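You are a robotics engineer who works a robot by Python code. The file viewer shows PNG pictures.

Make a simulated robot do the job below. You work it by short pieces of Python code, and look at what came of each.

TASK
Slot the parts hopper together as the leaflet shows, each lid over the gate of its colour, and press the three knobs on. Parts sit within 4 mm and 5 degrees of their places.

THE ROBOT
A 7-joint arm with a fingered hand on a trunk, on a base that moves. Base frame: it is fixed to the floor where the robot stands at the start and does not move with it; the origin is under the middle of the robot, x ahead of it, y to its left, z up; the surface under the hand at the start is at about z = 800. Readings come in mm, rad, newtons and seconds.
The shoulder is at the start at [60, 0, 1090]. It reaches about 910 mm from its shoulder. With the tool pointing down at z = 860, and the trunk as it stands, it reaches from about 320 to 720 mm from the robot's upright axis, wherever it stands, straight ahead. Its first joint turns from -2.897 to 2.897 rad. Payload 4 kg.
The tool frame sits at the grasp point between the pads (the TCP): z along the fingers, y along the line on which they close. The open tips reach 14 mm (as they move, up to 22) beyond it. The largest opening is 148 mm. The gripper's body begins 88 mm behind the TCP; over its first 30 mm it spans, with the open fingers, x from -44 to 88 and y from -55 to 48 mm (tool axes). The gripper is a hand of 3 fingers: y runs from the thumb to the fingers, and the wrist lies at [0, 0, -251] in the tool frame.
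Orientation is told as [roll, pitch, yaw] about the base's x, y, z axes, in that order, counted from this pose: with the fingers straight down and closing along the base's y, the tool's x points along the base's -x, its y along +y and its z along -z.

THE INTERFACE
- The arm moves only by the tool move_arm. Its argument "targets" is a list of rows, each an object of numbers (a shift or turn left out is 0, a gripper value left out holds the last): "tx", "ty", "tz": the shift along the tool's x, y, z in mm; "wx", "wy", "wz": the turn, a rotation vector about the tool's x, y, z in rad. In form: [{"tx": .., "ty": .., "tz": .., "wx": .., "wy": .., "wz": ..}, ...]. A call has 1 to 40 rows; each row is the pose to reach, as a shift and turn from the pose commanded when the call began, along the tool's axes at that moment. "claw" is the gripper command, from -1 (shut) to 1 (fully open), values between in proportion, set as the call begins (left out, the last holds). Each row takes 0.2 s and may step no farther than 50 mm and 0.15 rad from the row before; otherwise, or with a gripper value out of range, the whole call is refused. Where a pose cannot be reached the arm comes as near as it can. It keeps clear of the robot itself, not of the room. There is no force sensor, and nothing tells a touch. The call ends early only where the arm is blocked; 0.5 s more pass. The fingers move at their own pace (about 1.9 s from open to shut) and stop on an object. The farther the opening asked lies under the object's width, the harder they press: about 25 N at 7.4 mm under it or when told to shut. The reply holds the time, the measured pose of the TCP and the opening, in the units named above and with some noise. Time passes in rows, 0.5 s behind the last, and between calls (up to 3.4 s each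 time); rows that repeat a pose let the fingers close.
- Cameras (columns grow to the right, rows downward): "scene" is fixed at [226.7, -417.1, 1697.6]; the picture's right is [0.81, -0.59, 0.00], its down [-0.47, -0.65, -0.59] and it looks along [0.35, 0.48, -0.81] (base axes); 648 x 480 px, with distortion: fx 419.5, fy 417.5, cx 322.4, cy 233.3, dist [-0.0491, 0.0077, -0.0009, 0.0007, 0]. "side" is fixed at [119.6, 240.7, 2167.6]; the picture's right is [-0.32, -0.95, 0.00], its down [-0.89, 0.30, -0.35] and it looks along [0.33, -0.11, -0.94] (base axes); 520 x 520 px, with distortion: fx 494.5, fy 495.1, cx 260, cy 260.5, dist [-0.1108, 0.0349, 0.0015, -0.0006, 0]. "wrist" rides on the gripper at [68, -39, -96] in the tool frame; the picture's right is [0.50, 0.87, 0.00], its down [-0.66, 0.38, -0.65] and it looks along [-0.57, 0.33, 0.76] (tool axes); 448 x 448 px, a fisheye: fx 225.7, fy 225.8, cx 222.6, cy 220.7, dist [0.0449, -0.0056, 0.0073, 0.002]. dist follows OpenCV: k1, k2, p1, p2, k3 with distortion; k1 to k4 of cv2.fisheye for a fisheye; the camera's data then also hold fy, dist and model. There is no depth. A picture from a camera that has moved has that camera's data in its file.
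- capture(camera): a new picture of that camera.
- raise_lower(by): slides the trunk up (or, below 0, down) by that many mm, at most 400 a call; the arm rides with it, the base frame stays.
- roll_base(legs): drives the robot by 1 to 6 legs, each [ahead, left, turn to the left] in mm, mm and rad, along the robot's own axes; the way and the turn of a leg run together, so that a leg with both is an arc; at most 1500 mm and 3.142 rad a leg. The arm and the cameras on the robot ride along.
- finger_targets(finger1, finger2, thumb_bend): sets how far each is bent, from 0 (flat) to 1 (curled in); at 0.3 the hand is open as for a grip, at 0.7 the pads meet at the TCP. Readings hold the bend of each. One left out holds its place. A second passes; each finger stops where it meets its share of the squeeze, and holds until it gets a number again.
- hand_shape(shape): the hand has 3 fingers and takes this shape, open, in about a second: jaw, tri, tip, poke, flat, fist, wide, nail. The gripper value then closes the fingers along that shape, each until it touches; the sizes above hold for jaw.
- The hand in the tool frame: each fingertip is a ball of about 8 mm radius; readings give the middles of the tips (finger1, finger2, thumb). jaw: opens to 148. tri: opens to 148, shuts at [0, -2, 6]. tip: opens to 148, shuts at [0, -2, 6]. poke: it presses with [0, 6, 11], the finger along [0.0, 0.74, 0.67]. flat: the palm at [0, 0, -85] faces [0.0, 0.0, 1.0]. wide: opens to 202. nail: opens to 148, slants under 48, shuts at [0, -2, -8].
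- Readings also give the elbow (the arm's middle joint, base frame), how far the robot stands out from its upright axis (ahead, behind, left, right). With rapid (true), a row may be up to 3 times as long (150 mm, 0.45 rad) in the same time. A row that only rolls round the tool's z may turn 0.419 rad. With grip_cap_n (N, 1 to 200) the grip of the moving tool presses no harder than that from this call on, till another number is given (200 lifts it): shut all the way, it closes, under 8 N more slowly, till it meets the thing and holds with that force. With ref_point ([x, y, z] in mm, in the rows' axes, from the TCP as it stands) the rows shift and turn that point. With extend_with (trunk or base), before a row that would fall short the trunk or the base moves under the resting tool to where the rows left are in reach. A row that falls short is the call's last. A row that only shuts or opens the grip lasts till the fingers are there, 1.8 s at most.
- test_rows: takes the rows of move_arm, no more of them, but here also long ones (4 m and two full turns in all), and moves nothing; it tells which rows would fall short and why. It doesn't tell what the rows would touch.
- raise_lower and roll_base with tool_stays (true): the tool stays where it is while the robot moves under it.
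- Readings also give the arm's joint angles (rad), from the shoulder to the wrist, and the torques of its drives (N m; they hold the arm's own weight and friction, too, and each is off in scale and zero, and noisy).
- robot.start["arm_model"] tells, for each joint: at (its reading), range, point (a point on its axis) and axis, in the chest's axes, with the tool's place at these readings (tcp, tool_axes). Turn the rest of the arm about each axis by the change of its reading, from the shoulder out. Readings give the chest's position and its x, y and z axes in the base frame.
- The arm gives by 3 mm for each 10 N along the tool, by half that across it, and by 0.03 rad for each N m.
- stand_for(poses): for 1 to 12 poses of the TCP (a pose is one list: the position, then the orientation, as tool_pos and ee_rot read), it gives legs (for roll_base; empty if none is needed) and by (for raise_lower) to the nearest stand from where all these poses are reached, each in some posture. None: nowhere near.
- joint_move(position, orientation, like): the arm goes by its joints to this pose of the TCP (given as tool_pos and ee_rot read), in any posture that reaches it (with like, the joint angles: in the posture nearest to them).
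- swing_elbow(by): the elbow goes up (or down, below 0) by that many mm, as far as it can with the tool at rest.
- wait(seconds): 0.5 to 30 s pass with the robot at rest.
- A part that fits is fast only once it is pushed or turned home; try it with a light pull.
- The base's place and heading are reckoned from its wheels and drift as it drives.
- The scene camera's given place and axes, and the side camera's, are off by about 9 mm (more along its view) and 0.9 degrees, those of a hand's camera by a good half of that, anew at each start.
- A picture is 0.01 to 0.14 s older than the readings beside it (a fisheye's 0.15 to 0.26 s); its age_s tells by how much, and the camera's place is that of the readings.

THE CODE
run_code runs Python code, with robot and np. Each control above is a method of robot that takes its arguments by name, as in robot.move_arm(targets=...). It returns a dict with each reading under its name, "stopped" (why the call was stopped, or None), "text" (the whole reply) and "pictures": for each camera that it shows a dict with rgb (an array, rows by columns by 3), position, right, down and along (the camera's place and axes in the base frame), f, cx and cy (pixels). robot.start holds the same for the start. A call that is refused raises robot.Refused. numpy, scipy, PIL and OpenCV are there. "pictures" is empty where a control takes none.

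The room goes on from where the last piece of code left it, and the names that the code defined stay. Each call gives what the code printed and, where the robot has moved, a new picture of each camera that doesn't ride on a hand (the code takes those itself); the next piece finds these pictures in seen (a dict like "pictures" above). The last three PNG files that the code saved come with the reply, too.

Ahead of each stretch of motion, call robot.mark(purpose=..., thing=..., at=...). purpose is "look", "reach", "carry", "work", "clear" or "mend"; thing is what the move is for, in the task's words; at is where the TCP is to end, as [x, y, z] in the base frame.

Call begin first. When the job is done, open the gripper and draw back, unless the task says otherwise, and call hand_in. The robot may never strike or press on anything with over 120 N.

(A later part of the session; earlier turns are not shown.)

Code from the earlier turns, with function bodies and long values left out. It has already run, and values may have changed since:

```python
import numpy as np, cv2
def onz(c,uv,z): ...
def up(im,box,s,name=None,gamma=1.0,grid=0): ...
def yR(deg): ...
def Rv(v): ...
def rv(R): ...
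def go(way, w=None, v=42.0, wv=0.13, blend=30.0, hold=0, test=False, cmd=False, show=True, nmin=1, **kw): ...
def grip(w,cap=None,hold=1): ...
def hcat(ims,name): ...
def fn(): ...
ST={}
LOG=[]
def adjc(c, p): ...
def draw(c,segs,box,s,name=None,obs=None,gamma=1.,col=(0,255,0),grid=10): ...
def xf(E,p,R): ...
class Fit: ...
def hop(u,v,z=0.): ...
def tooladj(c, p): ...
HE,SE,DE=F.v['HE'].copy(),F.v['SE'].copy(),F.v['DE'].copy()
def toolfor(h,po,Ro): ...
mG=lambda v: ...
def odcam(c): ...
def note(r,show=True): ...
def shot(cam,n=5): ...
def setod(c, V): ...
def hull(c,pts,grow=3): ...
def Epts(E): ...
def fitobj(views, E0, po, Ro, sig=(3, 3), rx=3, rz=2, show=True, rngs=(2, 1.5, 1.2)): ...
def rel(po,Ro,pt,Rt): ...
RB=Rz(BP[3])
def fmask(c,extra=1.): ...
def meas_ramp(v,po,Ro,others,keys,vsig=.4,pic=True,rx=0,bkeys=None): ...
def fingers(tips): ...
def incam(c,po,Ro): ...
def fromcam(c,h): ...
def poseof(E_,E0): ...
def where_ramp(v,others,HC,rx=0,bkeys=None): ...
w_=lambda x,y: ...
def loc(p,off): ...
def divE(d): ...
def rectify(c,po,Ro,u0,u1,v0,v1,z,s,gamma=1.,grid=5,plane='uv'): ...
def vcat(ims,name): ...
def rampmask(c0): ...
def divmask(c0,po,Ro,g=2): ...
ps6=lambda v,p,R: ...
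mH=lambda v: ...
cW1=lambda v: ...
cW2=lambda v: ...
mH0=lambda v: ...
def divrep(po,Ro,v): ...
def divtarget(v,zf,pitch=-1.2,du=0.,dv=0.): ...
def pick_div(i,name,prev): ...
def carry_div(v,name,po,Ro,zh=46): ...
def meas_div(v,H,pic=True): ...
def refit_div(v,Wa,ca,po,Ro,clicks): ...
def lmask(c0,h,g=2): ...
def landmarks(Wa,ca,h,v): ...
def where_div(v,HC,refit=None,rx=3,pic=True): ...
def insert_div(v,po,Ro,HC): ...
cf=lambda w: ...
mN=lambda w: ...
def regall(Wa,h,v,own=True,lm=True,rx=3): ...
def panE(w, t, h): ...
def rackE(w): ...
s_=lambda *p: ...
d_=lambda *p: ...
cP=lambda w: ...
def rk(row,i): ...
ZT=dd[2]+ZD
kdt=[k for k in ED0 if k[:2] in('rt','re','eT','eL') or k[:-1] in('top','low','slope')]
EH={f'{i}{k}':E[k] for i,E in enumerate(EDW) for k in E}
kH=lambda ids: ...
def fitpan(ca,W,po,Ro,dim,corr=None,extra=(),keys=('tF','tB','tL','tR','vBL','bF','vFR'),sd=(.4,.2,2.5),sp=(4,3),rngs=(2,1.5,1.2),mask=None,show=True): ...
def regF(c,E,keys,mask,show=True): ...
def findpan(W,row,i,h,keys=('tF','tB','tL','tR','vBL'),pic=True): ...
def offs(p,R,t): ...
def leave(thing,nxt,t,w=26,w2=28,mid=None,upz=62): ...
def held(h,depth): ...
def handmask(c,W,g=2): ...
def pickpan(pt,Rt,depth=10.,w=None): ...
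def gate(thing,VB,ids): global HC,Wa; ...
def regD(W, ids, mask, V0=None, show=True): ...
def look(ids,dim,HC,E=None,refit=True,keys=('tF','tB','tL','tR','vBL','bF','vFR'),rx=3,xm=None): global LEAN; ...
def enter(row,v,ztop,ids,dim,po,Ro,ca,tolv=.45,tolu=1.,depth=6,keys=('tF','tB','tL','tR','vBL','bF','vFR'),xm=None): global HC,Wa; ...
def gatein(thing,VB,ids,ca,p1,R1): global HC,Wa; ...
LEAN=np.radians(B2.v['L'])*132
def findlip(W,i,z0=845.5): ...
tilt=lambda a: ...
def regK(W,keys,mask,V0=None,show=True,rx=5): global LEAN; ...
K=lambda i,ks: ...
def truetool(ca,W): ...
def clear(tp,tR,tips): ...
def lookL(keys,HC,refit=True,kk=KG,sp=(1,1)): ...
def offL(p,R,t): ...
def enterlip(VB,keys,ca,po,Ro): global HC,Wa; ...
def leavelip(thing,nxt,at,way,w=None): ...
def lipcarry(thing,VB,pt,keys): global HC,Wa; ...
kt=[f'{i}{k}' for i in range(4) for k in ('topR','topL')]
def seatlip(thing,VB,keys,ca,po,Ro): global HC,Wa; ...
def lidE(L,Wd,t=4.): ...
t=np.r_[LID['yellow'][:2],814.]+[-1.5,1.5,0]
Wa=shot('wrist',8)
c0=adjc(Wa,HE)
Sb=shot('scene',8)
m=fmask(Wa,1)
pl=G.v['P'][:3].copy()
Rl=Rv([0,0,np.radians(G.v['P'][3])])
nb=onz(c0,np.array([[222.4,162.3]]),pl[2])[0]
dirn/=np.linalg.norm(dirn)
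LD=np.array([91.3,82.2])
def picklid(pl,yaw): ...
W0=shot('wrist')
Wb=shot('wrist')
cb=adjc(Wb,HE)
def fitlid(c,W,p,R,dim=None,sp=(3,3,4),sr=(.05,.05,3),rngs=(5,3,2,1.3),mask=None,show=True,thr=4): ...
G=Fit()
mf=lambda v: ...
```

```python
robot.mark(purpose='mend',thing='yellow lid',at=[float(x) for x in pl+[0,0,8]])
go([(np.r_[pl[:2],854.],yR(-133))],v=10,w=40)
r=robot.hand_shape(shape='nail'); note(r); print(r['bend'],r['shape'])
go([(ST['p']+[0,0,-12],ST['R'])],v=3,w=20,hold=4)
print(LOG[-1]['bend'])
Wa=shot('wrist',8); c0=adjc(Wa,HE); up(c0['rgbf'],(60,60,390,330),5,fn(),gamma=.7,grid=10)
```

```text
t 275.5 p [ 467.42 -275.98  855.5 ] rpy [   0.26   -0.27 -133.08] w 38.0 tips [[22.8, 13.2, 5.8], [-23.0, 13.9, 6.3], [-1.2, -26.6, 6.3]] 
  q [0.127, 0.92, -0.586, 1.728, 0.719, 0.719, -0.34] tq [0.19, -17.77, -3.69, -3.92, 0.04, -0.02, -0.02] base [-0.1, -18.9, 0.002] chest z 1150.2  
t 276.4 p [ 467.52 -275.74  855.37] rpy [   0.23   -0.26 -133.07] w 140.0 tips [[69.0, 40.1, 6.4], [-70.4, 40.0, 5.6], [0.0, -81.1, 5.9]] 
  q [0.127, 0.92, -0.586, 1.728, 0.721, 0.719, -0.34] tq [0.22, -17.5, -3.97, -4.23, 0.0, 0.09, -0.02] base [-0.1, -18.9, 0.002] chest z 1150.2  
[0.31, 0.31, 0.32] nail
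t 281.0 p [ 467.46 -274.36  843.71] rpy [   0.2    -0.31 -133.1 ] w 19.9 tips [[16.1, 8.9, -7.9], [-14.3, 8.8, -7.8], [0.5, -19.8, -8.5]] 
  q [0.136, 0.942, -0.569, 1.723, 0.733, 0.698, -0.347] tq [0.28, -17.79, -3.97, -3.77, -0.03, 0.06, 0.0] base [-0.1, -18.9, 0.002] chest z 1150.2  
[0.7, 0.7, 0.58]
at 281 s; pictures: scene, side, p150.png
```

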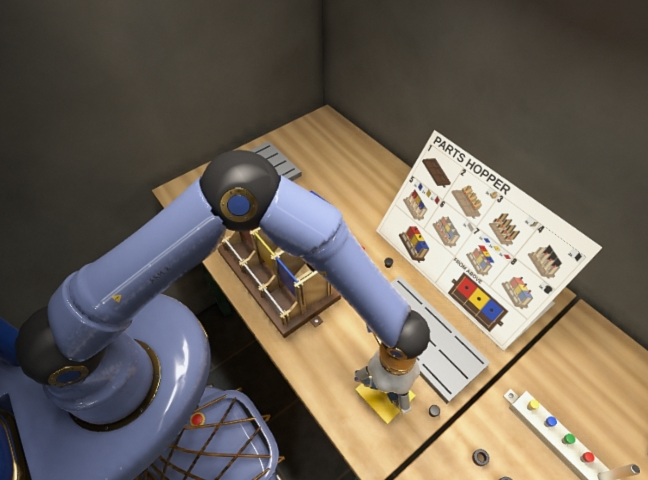

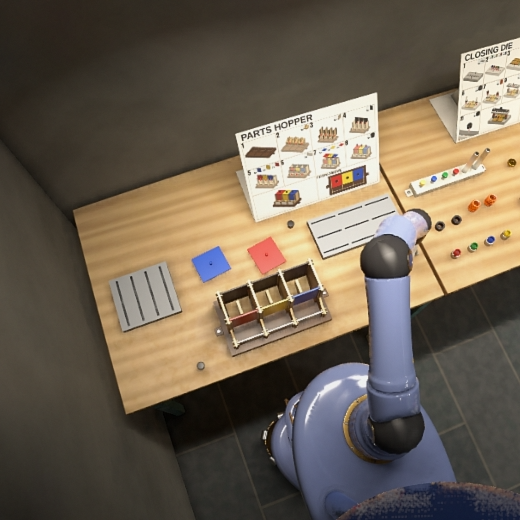

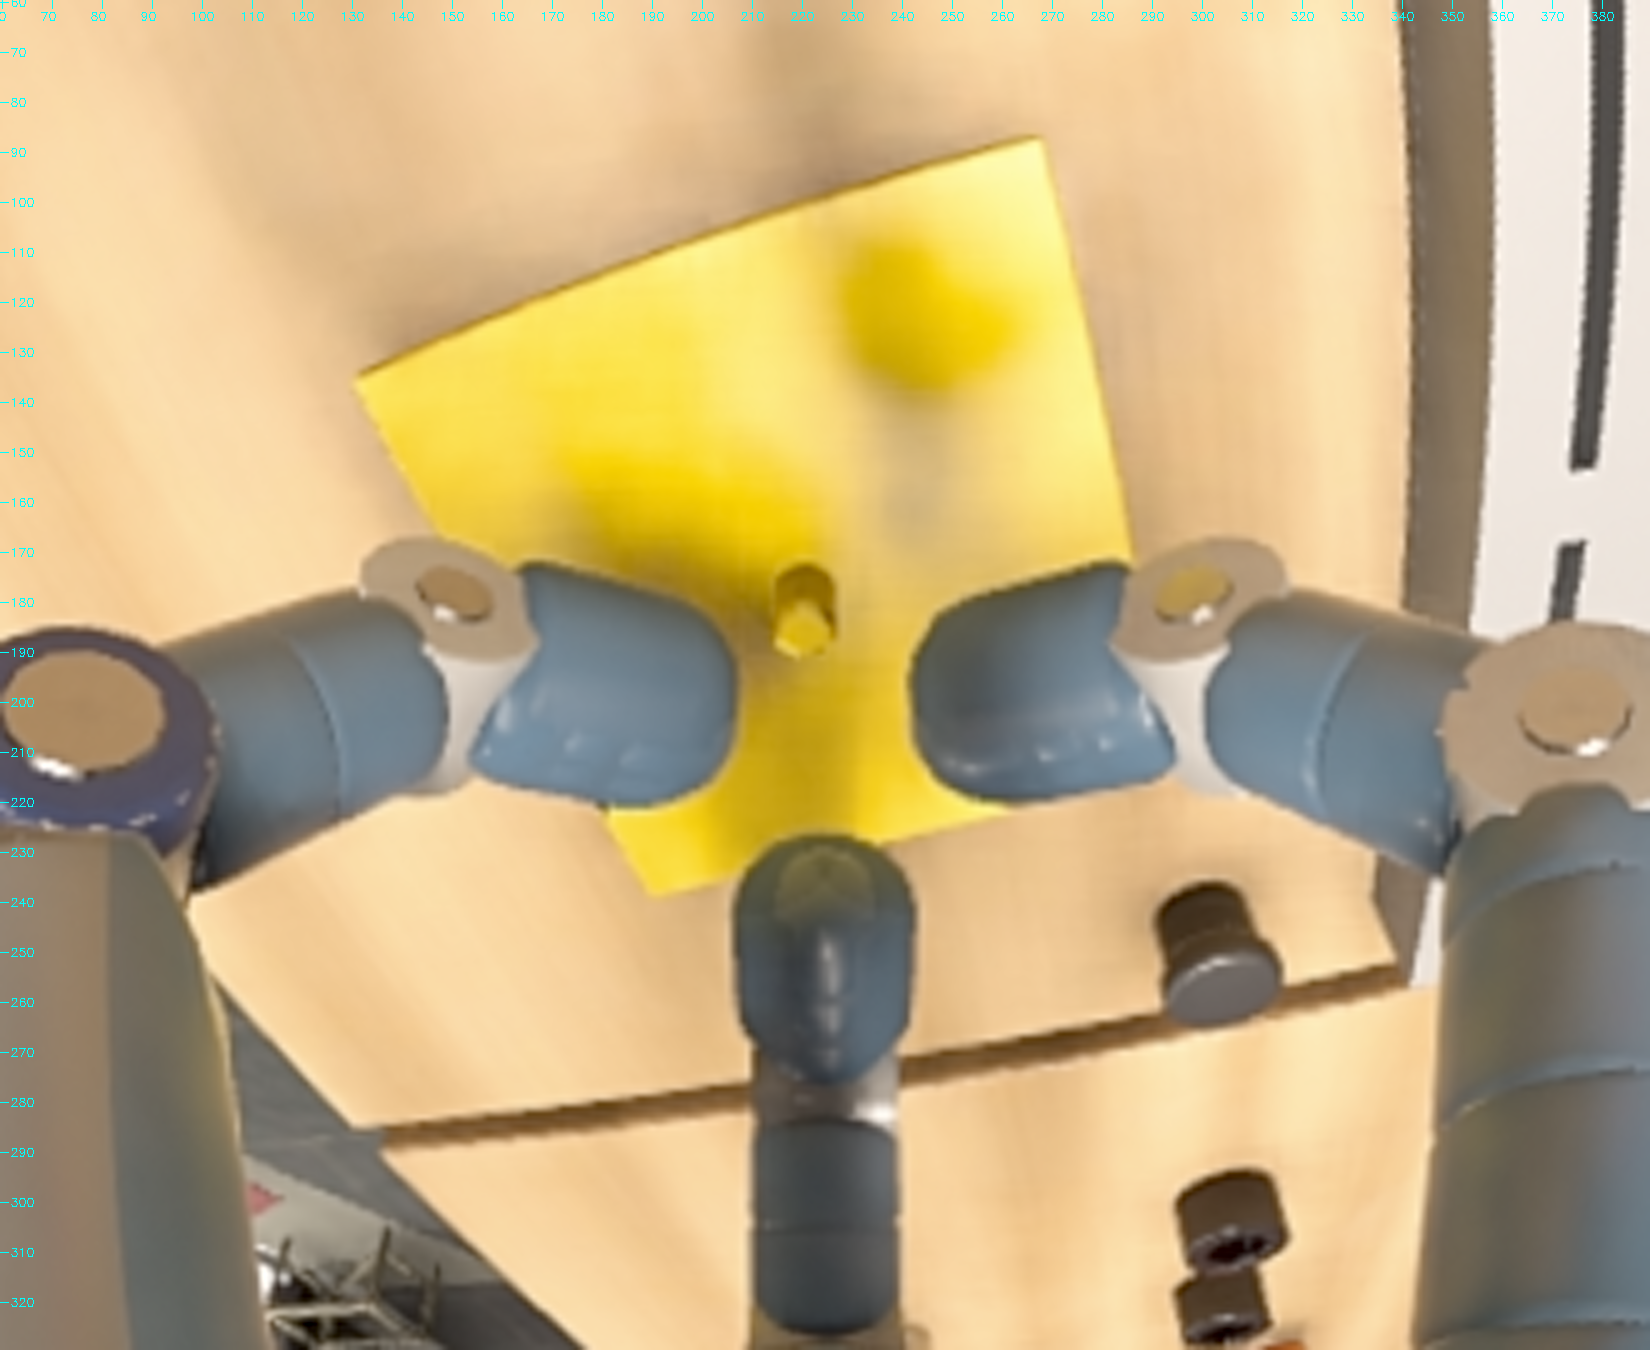

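```python
LD=np.array([91.7,82.6])
pl,Rl,G=fitlid(c0,Wa,pl,Rl,mask=cv2.dilate(fmask(Wa,1),np.ones((13,13),np.uint8))); print(pl,Wa['tp'],Wa['tR'].T@(pl-Wa['tp']))
robot.mark(purpose='reach',thing='yellow lid',at=[float(x) for x in pl])
Rg=yR(-133); g=pl+[0,0,-1.]-Rg@[0,-.7,0]
go([(g+[0,0,12],Rg),(g,Rg)],v=7,blend=5,hold=1)
Wb=shot('wrist',8); cb=adjc(Wb,HE); up(cb['rgbf'],(150,140,300,290),9,fn(),gamma=.7,grid=10)
p,R,G=fitlid(cb,Wb,pl,Rl,mask=cv2.dilate(fmask(Wb,1),np.ones((13,13),np.uint8))); print(p,Wb['tR'].T@(p-Wb['tp']))
```

```text
P [-0.599  1.892  0.438  0.001  0.01  -0.232] +- [0.048 0.052 0.147 0.05  0.049 0.081]
rms [(78, 0.15)]
[ 465.09 -275.04  814.63] [ 467.46 -274.36  843.71] [-1.96 -1.36 29.08]
t 282.9 p [ 466.72 -275.64  812.23] rpy [  -0.39    0.09 -132.94] w 19.9 tips [[16.1, 8.9, -7.9], [-14.3, 8.8, -7.8], [0.5, -19.8, -8.5]] 
  q [0.178, 1.004, -0.522, 1.696, 0.759, 0.663, -0.374] tq [0.28, -18.05, -3.82, -3.69, 0.01, 0.01, 0.0] base [-0.1, -18.9, 0.002] chest z 1150.2  
P [-0.306 -1.014 -1.716 -0.015  0.025  0.092] +- [0.04  0.051 0.088 0.048 0.046 0.068]
rms [(91, 0.15)]
[ 466.13 -275.26  812.92] [-0.12 -0.71 -0.68]
at 283 s; pictures: scene, side, p151.png
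```

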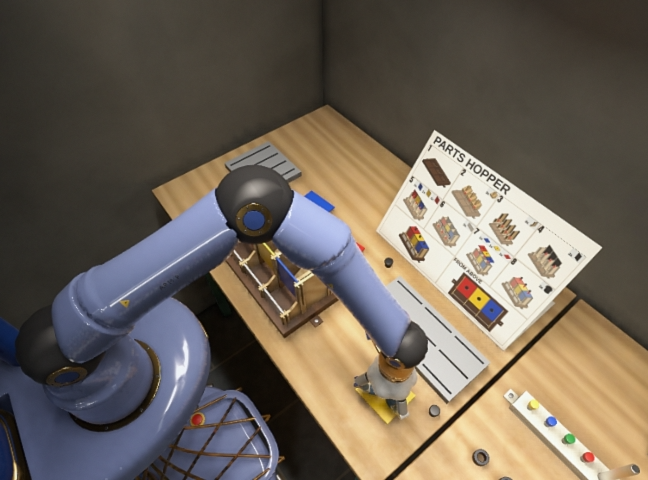

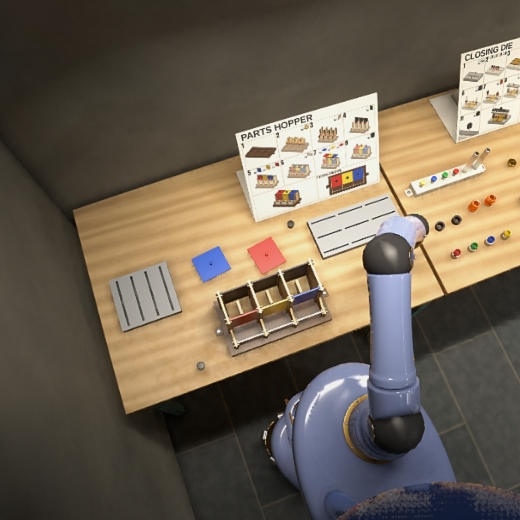

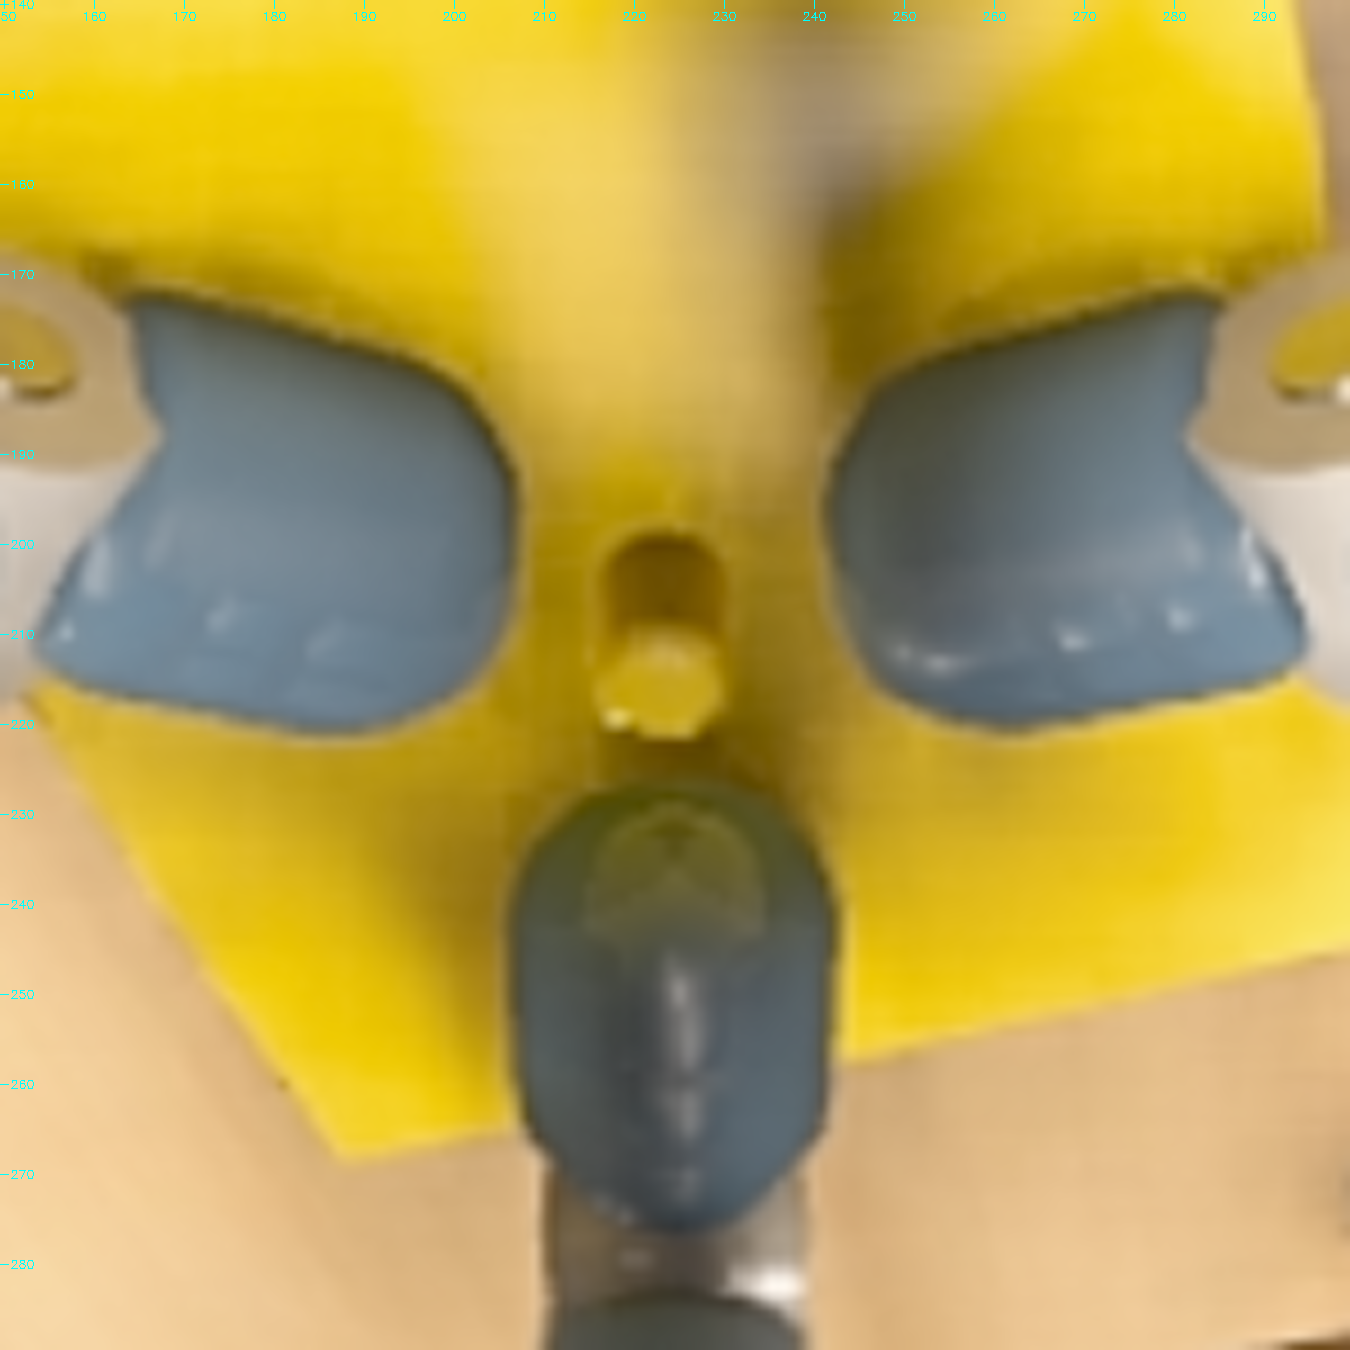

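```python
go([(ST['p']+[0,0,-4.],ST['R'])],v=2,hold=1)
Wc=shot('wrist',8); cc=adjc(Wc,HE); up(cc['rgbf'],(150,140,300,290),9,fn(),gamma=.7,grid=10)
p,R,G=fitlid(cc,Wc,p,R,mask=cv2.dilate(fmask(Wc,1),np.ones((13,13),np.uint8))); print(p,Wc['tR'].T@(p-Wc['tp']))
```

```text
t 284.1 p [ 466.21 -275.58  810.1 ] rpy [  -0.4     0.11 -133.03] w 20.2 tips [[16.1, 8.9, -7.9], [-14.3, 8.8, -7.8], [0.4, -18.3, -7.8]] 
  q [0.182, 1.011, -0.518, 1.693, 0.763, 0.658, -0.375] tq [0.26, -17.42, -3.37, -3.01, -0.03, 0.12, 0.02] base [-0.1, -18.9, 0.002] chest z 1150.2  
P [ 0.282  0.987  1.285 -0.006  0.007 -0.073] +- [0.04  0.049 0.088 0.048 0.046 0.068]
rms [(89, 0.15)]
[ 465.12 -275.07  814.2 ] [-0.36 -1.17 -4.09]
at 284 s; pictures: scene, side, p152.png
```

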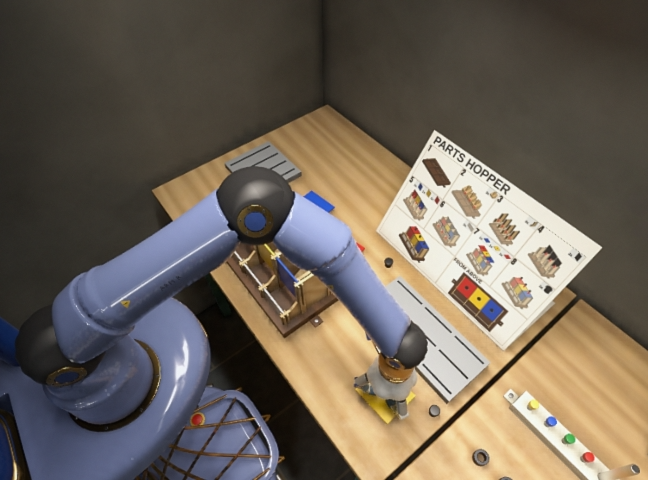

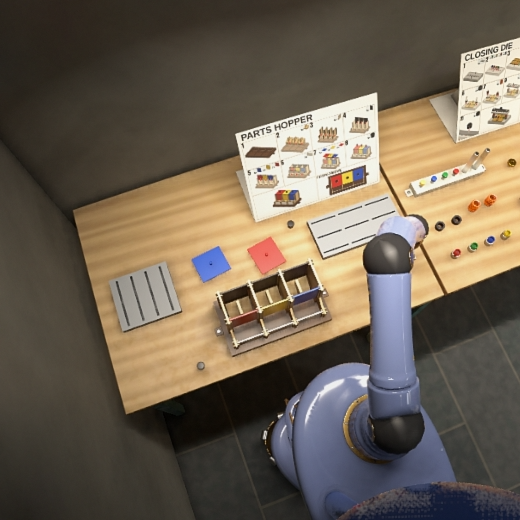

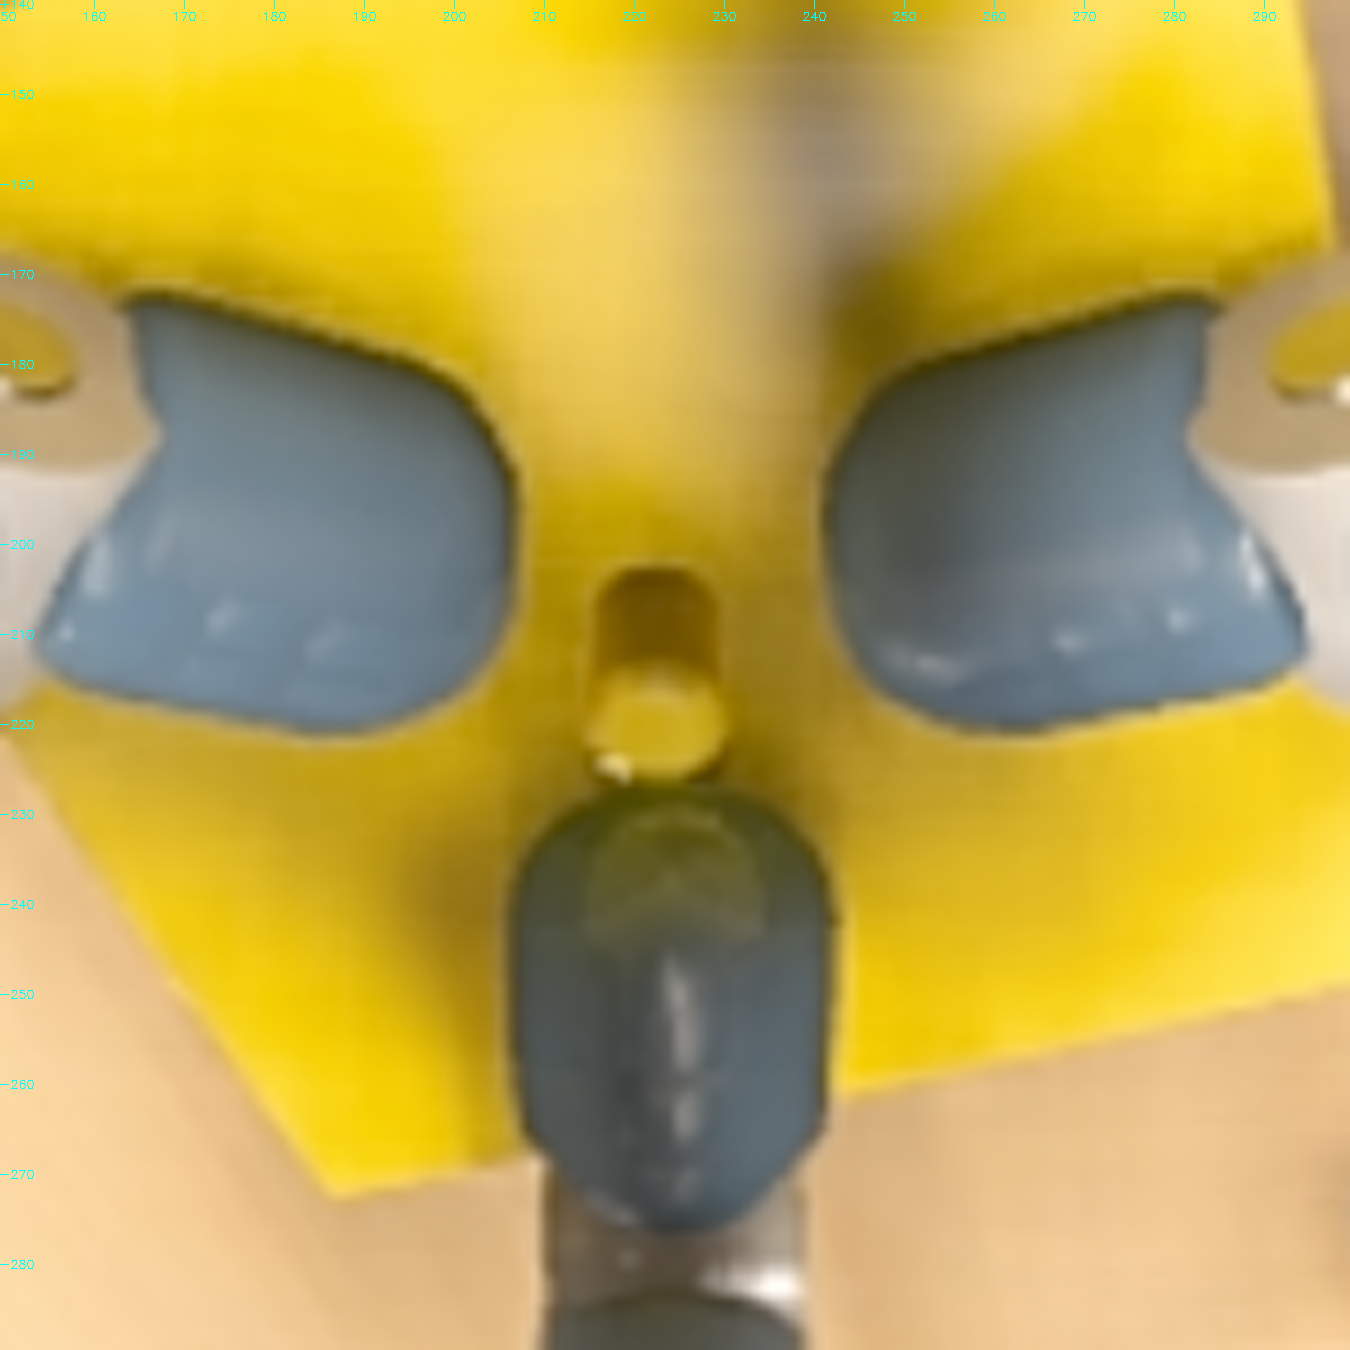

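```python
go([(ST['p']+[0,0,-.8],ST['R'])],v=2,w=0,grip_cap_n=8,hold=6)
W0=shot('wrist')
robot.mark(purpose='carry',thing='yellow lid',at=[float(x) for x in hop(22.7,0,ZT)])
go([(ST['p']+[0,0,16],ST['R'])],v=6,hold=1)
Wb=shot('wrist'); cb=adjc(Wb,HE)
hcat([up(W0['rgbf'],(100,80,340,300),4),up(Wb['rgbf'],(100,80,340,300),4)],fn())
```

```text
t 285.7 p [ 467.42 -274.25  807.95] rpy [  -0.51    0.09 -133.13] w 6.3 tips [[8.5, 4.6, -10.7], [-7.7, 5.0, -9.4], [-0.2, -10.1, -8.8]] 
  q [0.182, 1.012, -0.517, 1.693, 0.763, 0.656, -0.375] tq [0.12, -17.76, -3.39, -3.57, 0.05, 0.01, 0.01] base [-0.1, -18.9, 0.002] chest z 1150.2  
t 287.0 p [ 467.59 -275.84  824.27] rpy [  -0.43    0.12 -133.03] w 6.0 tips [[8.5, 4.6, -10.7], [-9.3, 5.2, -8.7], [-0.2, -10.1, -8.8]] 
  q [0.154, 0.986, -0.557, 1.705, 0.771, 0.689, -0.382] tq [0.19, -18.23, -4.18, -4.13, -0.06, 0.13, 0.05] base [-0.1, -18.9, 0.002] chest z 1149.7
at 287 s; pictures: scene, side, p153.png
```

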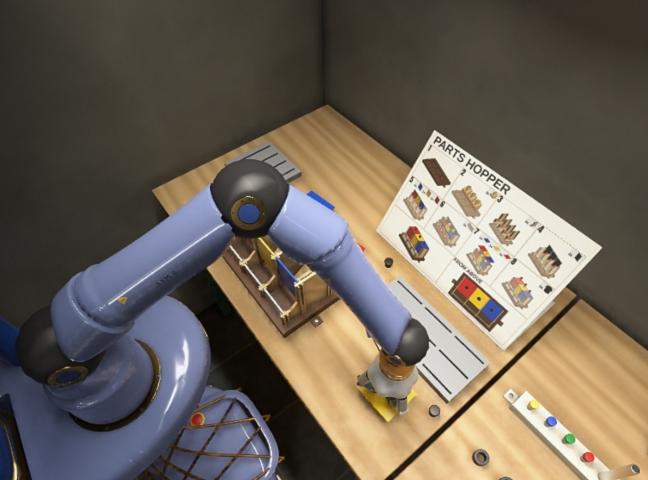

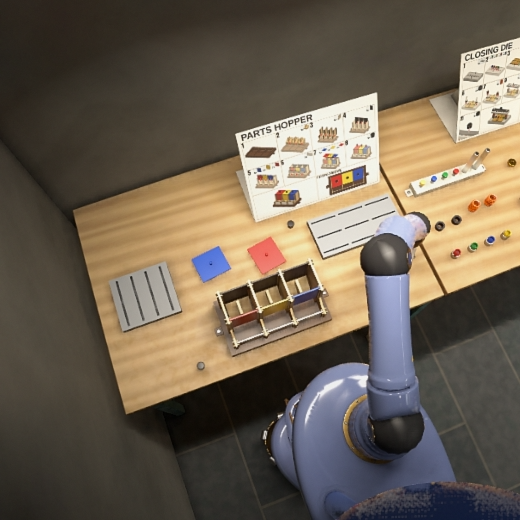

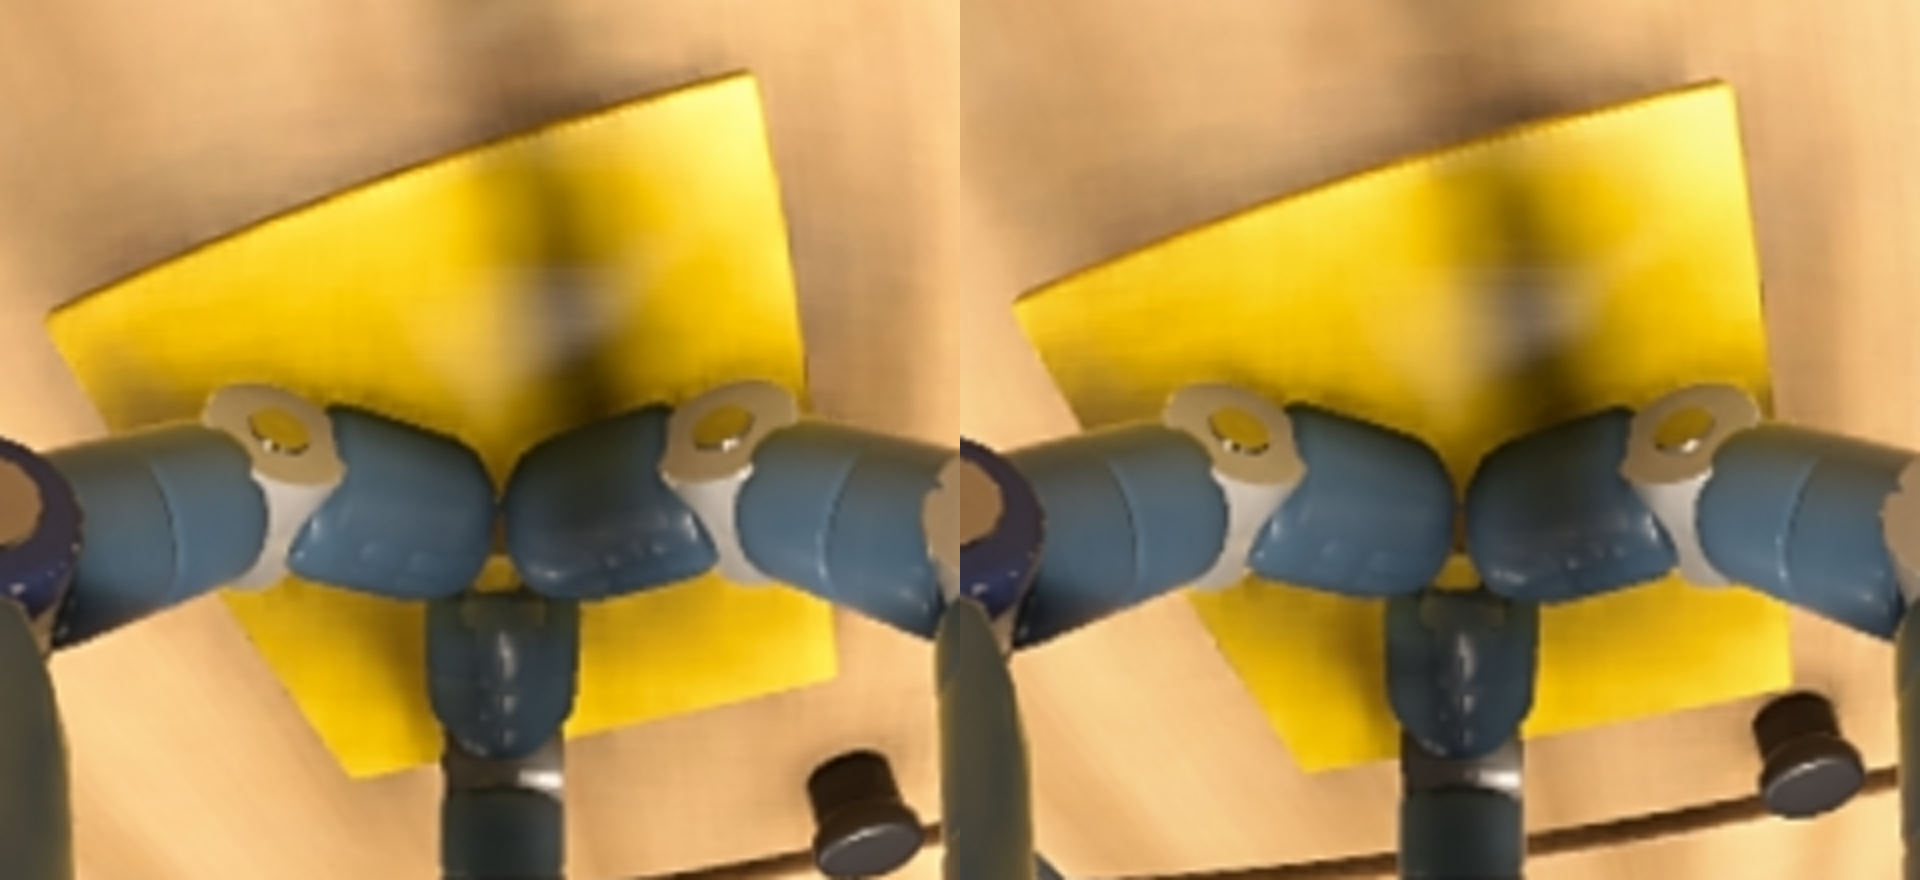

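```python
def nmask(W):
    m=np.zeros((448,448),np.uint8)
    for P in ([(0,160),(105,170),(148,180),(150,170),(185,170),(222,190),(228,190),(265,172),(302,170),(304,180),(345,186),(448,170),(448,448),(330,448),(330,243),(278,232),(248,236),(248,448),(203,448),(203,236),(170,232),(118,246),(118,448),(0,448)],):
        cv2.fillPoly(m,[np.array(P,np.int32)],1)
    return m
NM=nmask(Wb)
def lidin(c,W,p,R,**kw):
    kw.setdefault('sp',(2,2,2)); kw.setdefault('sr',(2,2,3)); kw.setdefault('rngs',(4,3,2,1.3))
    return fitlid(c,W,p,R,mask=NM,**kw)
def intl(W,p,R): return W['tR'].T@(p-W['tp']),np.degrees(rv(W['tR'].T@R@(Rg.T@Rl).T))
Wc=shot('wrist')
for W in (W0,Wb,Wc):
    c=adjc(W,HE); p,R,G=lidin(c,W,W['tp']+W['tR']@[0,-.7,-4.5],W['tR']@Rg.T@Rl,rngs=(6,4,3,2,1.3)); print(intl(W,p,R))
G.pic([0],(100,80,340,300),6,fn())
HCl=incam(c,p,R); HTl=(W['tR'].T@(p-W['tp']),W['tR'].T@R)
```

```text
P [-0.501 -0.128  0.963 -0.397  0.363  0.063] +- [0.076 0.069 0.157 0.197 0.166 0.077]
rms [(96, 0.16)]
(array([-0.24, -0.24, -5.46]), array([-0.54,  0.05, -0.06]))
P [-0.654 -0.132  0.589 -1.585  0.664 -1.463] +- [0.075 0.068 0.148 0.198 0.156 0.075]
rms [(95, 0.19)]
(array([-0.34, -0.12, -5.09]), array([-1.55,  0.74,  1.46]))
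P [-0.66  -0.134  0.588 -1.582  0.671 -1.471] +- [0.075 0.067 0.148 0.195 0.155 0.075]
rms [(95, 0.18)]
(array([-0.34, -0.12, -5.09]), array([-1.55,  0.73,  1.47]))
at 287 s; pictures: p154.png
```

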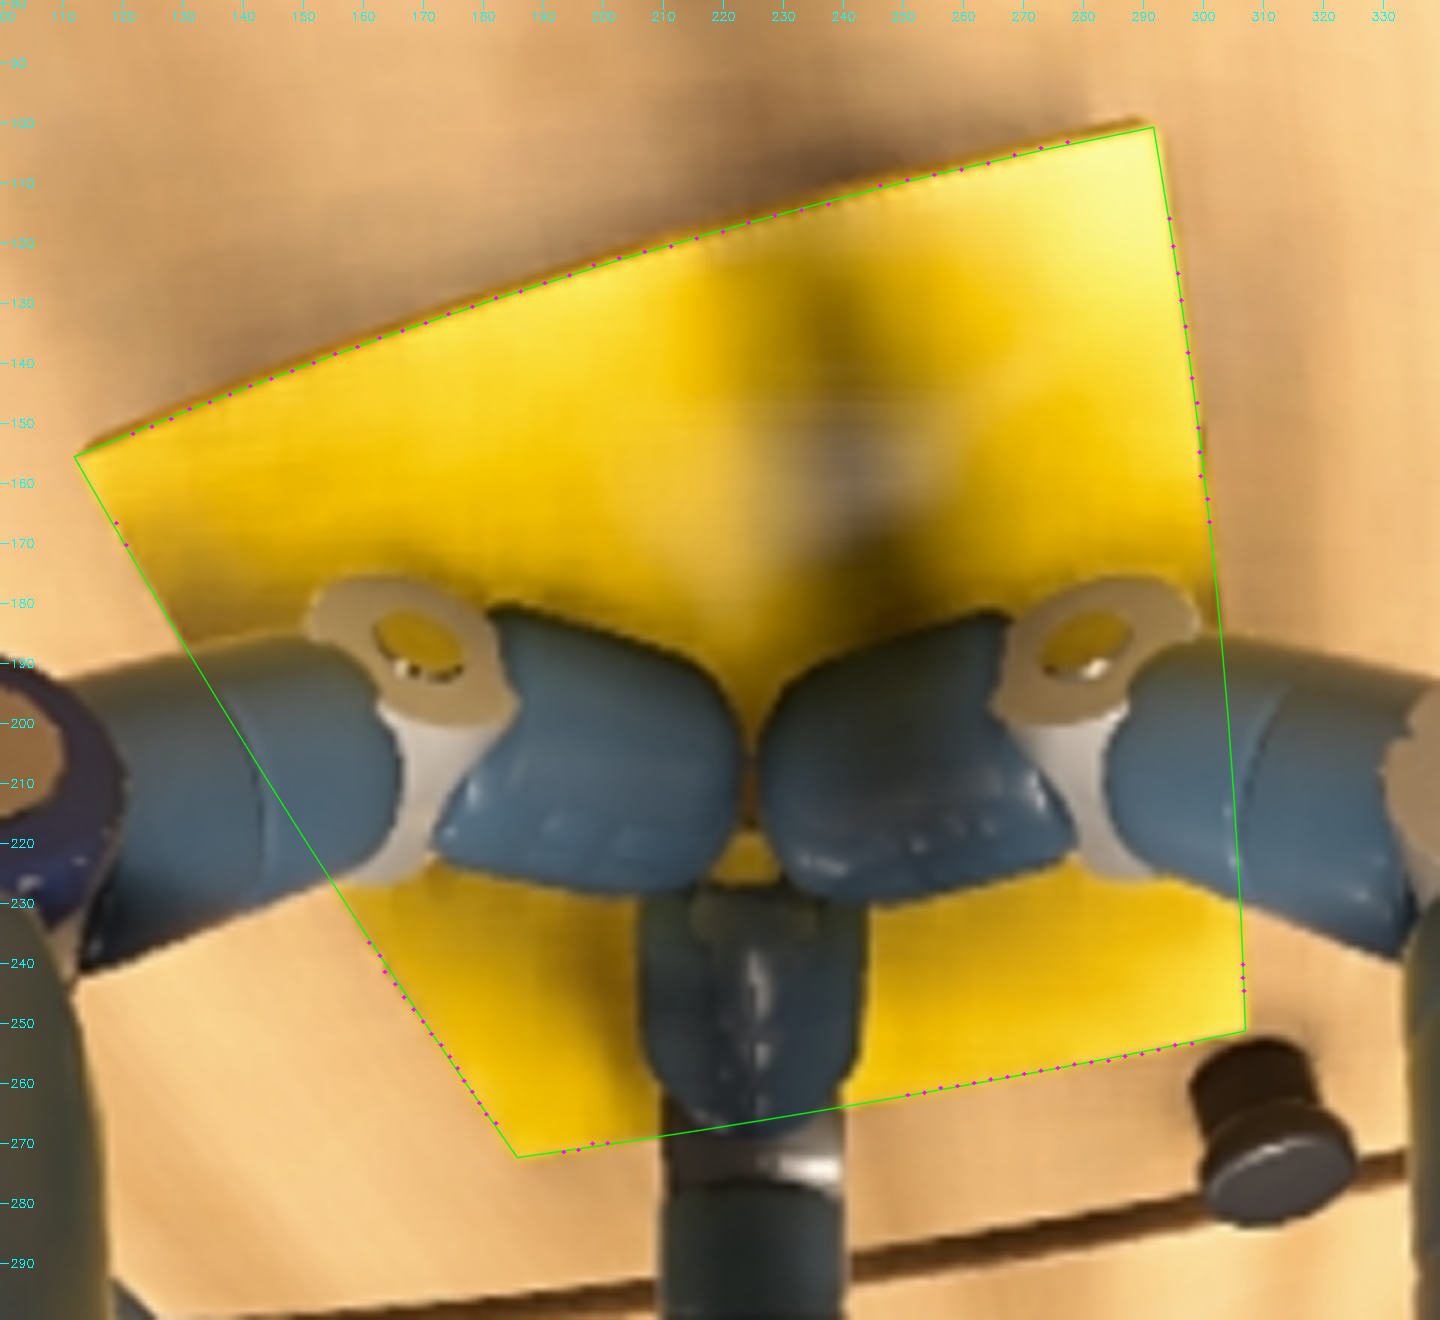

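```python
UL=22.75; R180=RB@Rv([0,0,np.pi])
def lidcarry(VB,RT0,mids):
    pT,RT=toolfor(HTl,hop(UL-2.,VB+1.5,ZT+9+10),RT0); p,R=ST['p'].copy(),ST['R'].copy(); w=rv(RT@R.T)
    way=[(np.array(q,float),Rv(w*f)@R) for q,f in mids]+[(pT+[0,-8,12],RT),(pT,RT)]
    return way
way=lidcarry(0.,R180,[((467,-275,900),.1),((468,-150,982),.55),((468,40,982),.97)])
go(way,test=True)
go(way,v=32,wv=.1,blend=40,hold=2)
def lookD(HC,keys,xm=None,refit=True,**kw):
    W=shot('wrist'); c0=adjc(W,HE); p,R=fromcam(c0,HC)
    if refit: p,R,G=lidin(c0,W,p,R,**kw)
    m=hull(c0,Epts(xf(lidE(*LD),p,R)),3)|NM
    if xm is not None: m=m|xm(c0)
    ca,B=regK(W,keys,m,show=False); print('V',B.v['V'],'lean',LEAN); p,R=fromcam(ca,incam(c0,p,R))
    return W,ca,p,R,B
keysY=K(0,kdt)+K(1,kdt)+K(2,kdt)+K(3,kdt)
Wa,ca,po,Ro,B=lookD(HCl,keysY,rngs=(6,4,3,2,1.3))
def offD(p,R,VB,RT0,z=ZT+4): d,a=RB.T@(p-hop(UL,VB,z)),np.degrees(RB.T@rv(R@RT0.T)); print('   off',d,a); return d,a
offD(po,Ro,0,R180); print(intl(Wa,*fromcam(adjc(Wa,HE),incam(ca,po,Ro))))
draw(ca,[EH[k] for k in keysY]+list(xf(lidE(*LD),po,Ro).values()),(0,0,448,330),4,fn(),gamma=.8)
```

```text
16 every row is in reach
fingertips at the last pose, as now bent (base frame): [[465.0, 113.0, 972.0], [477.0, 101.0, 971.0], [460.0, 97.0, 972.0]]
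t 291.5 p [463.44 105.45 962.4 ] rpy [ -1.56  -0.52 -44.84] w 5.6 tips [[7.8, 4.6, -9.1], [-7.8, 5.2, -8.9], [-0.2, -10.1, -8.8]] 
  q [-0.6, 0.504, -0.356, 1.937, 0.216, 0.757, -0.663] tq [0.62, -14.78, -1.32, -4.94, 0.01, 0.04, -0.01] base [-0.1, -18.9, 0.002] chest z 1149.5  
P [ 0.066 -0.238  0.124  2.976 -1.265  0.443] +- [0.078 0.084 0.155 0.207 0.159 0.095]
rms [(81, 0.26)]
V [ 3.1  -1.36 -0.59 -0.    0.    0.  ] lean [-0.28 -0.04 -0.38 -0.65]
   off [-1.73  1.62 12.7 ] [-2.98  1.62  0.75]
(array([-0.12, -0.01, -5.22]), array([ 1.39, -0.61,  1.03]))
at 292 s; pictures: scene, side, p155.png
```

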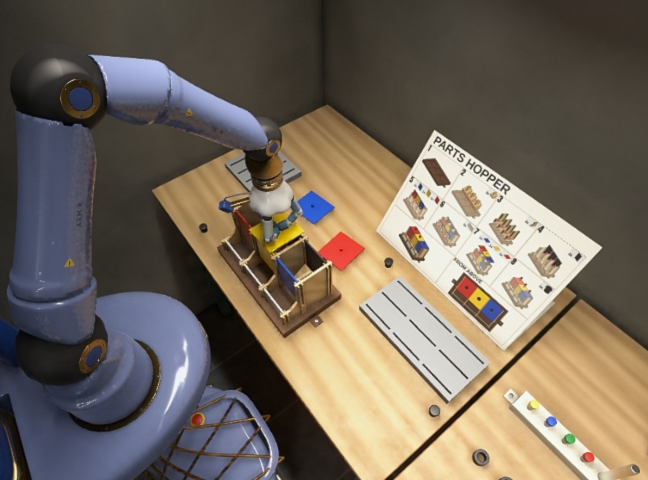

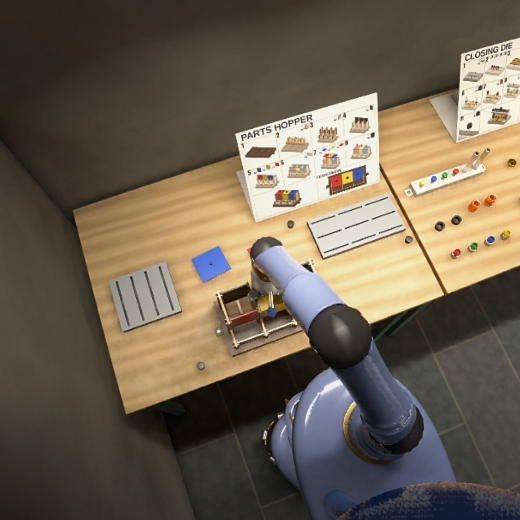

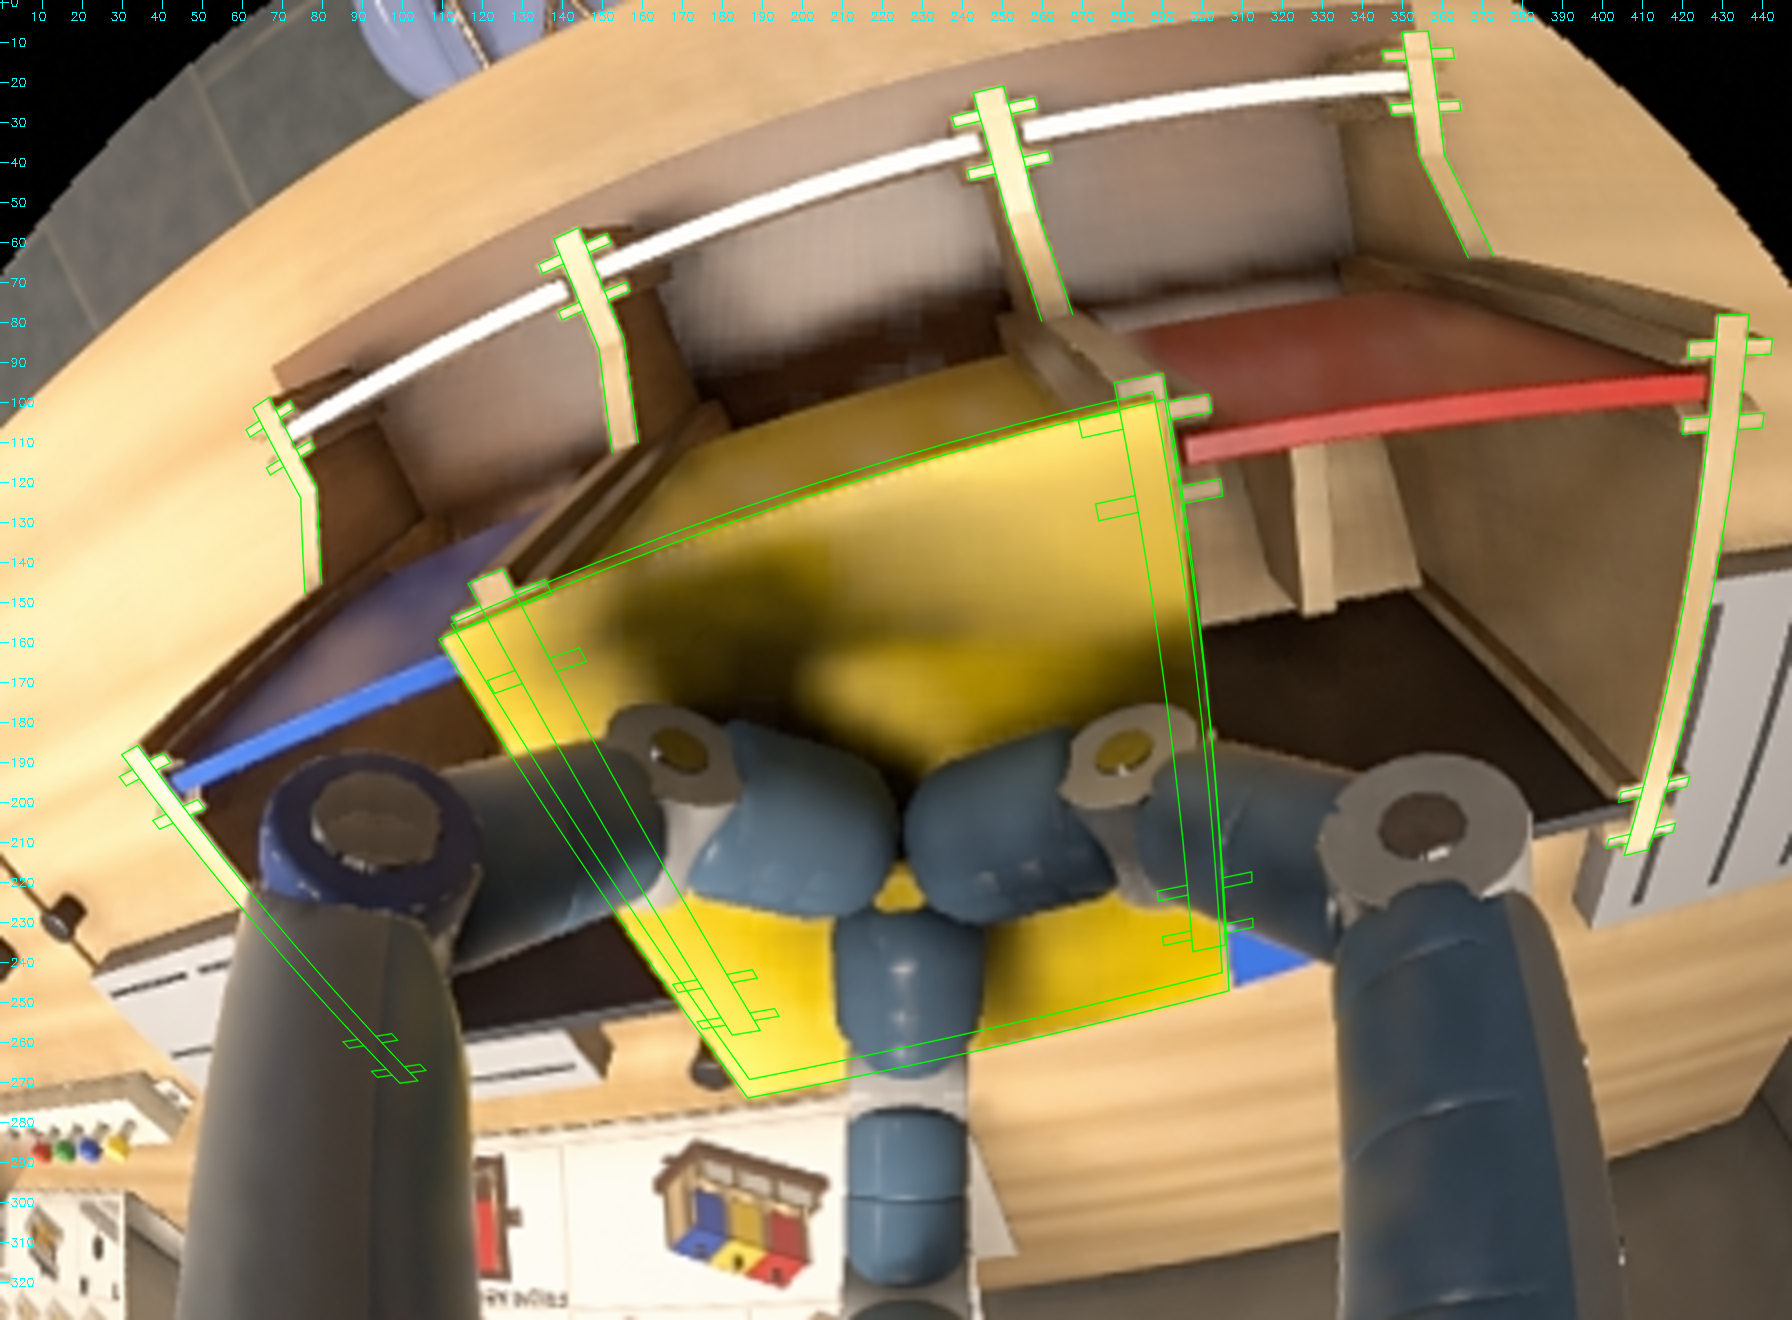

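```python
c0=adjc(Wa,HE); p,R=fromcam(c0,incam(ca,po,Ro)); p,R,G=lidin(c0,Wa,p,R,rngs=(1.5,1.2))
G.pic([0],(100,80,320,285),8,fn())
Sa=shot('scene',8); cs=adjc(Sa,SE); bx=(240,200,320,265)
hcat([draw(cs,list(xf(lidE(*LD),po,Ro).values())+[EH[k] for k in kt],bx,12),up(cs['rgbf'],bx,12)],fn())
```

```text
P [-0.05  -0.053  0.006  0.158  0.008  0.069] +- [0.084 0.088 0.162 0.213 0.167 0.091]
rms [(85, 0.26)]
at 292 s; pictures: p156.png, p157.png
```

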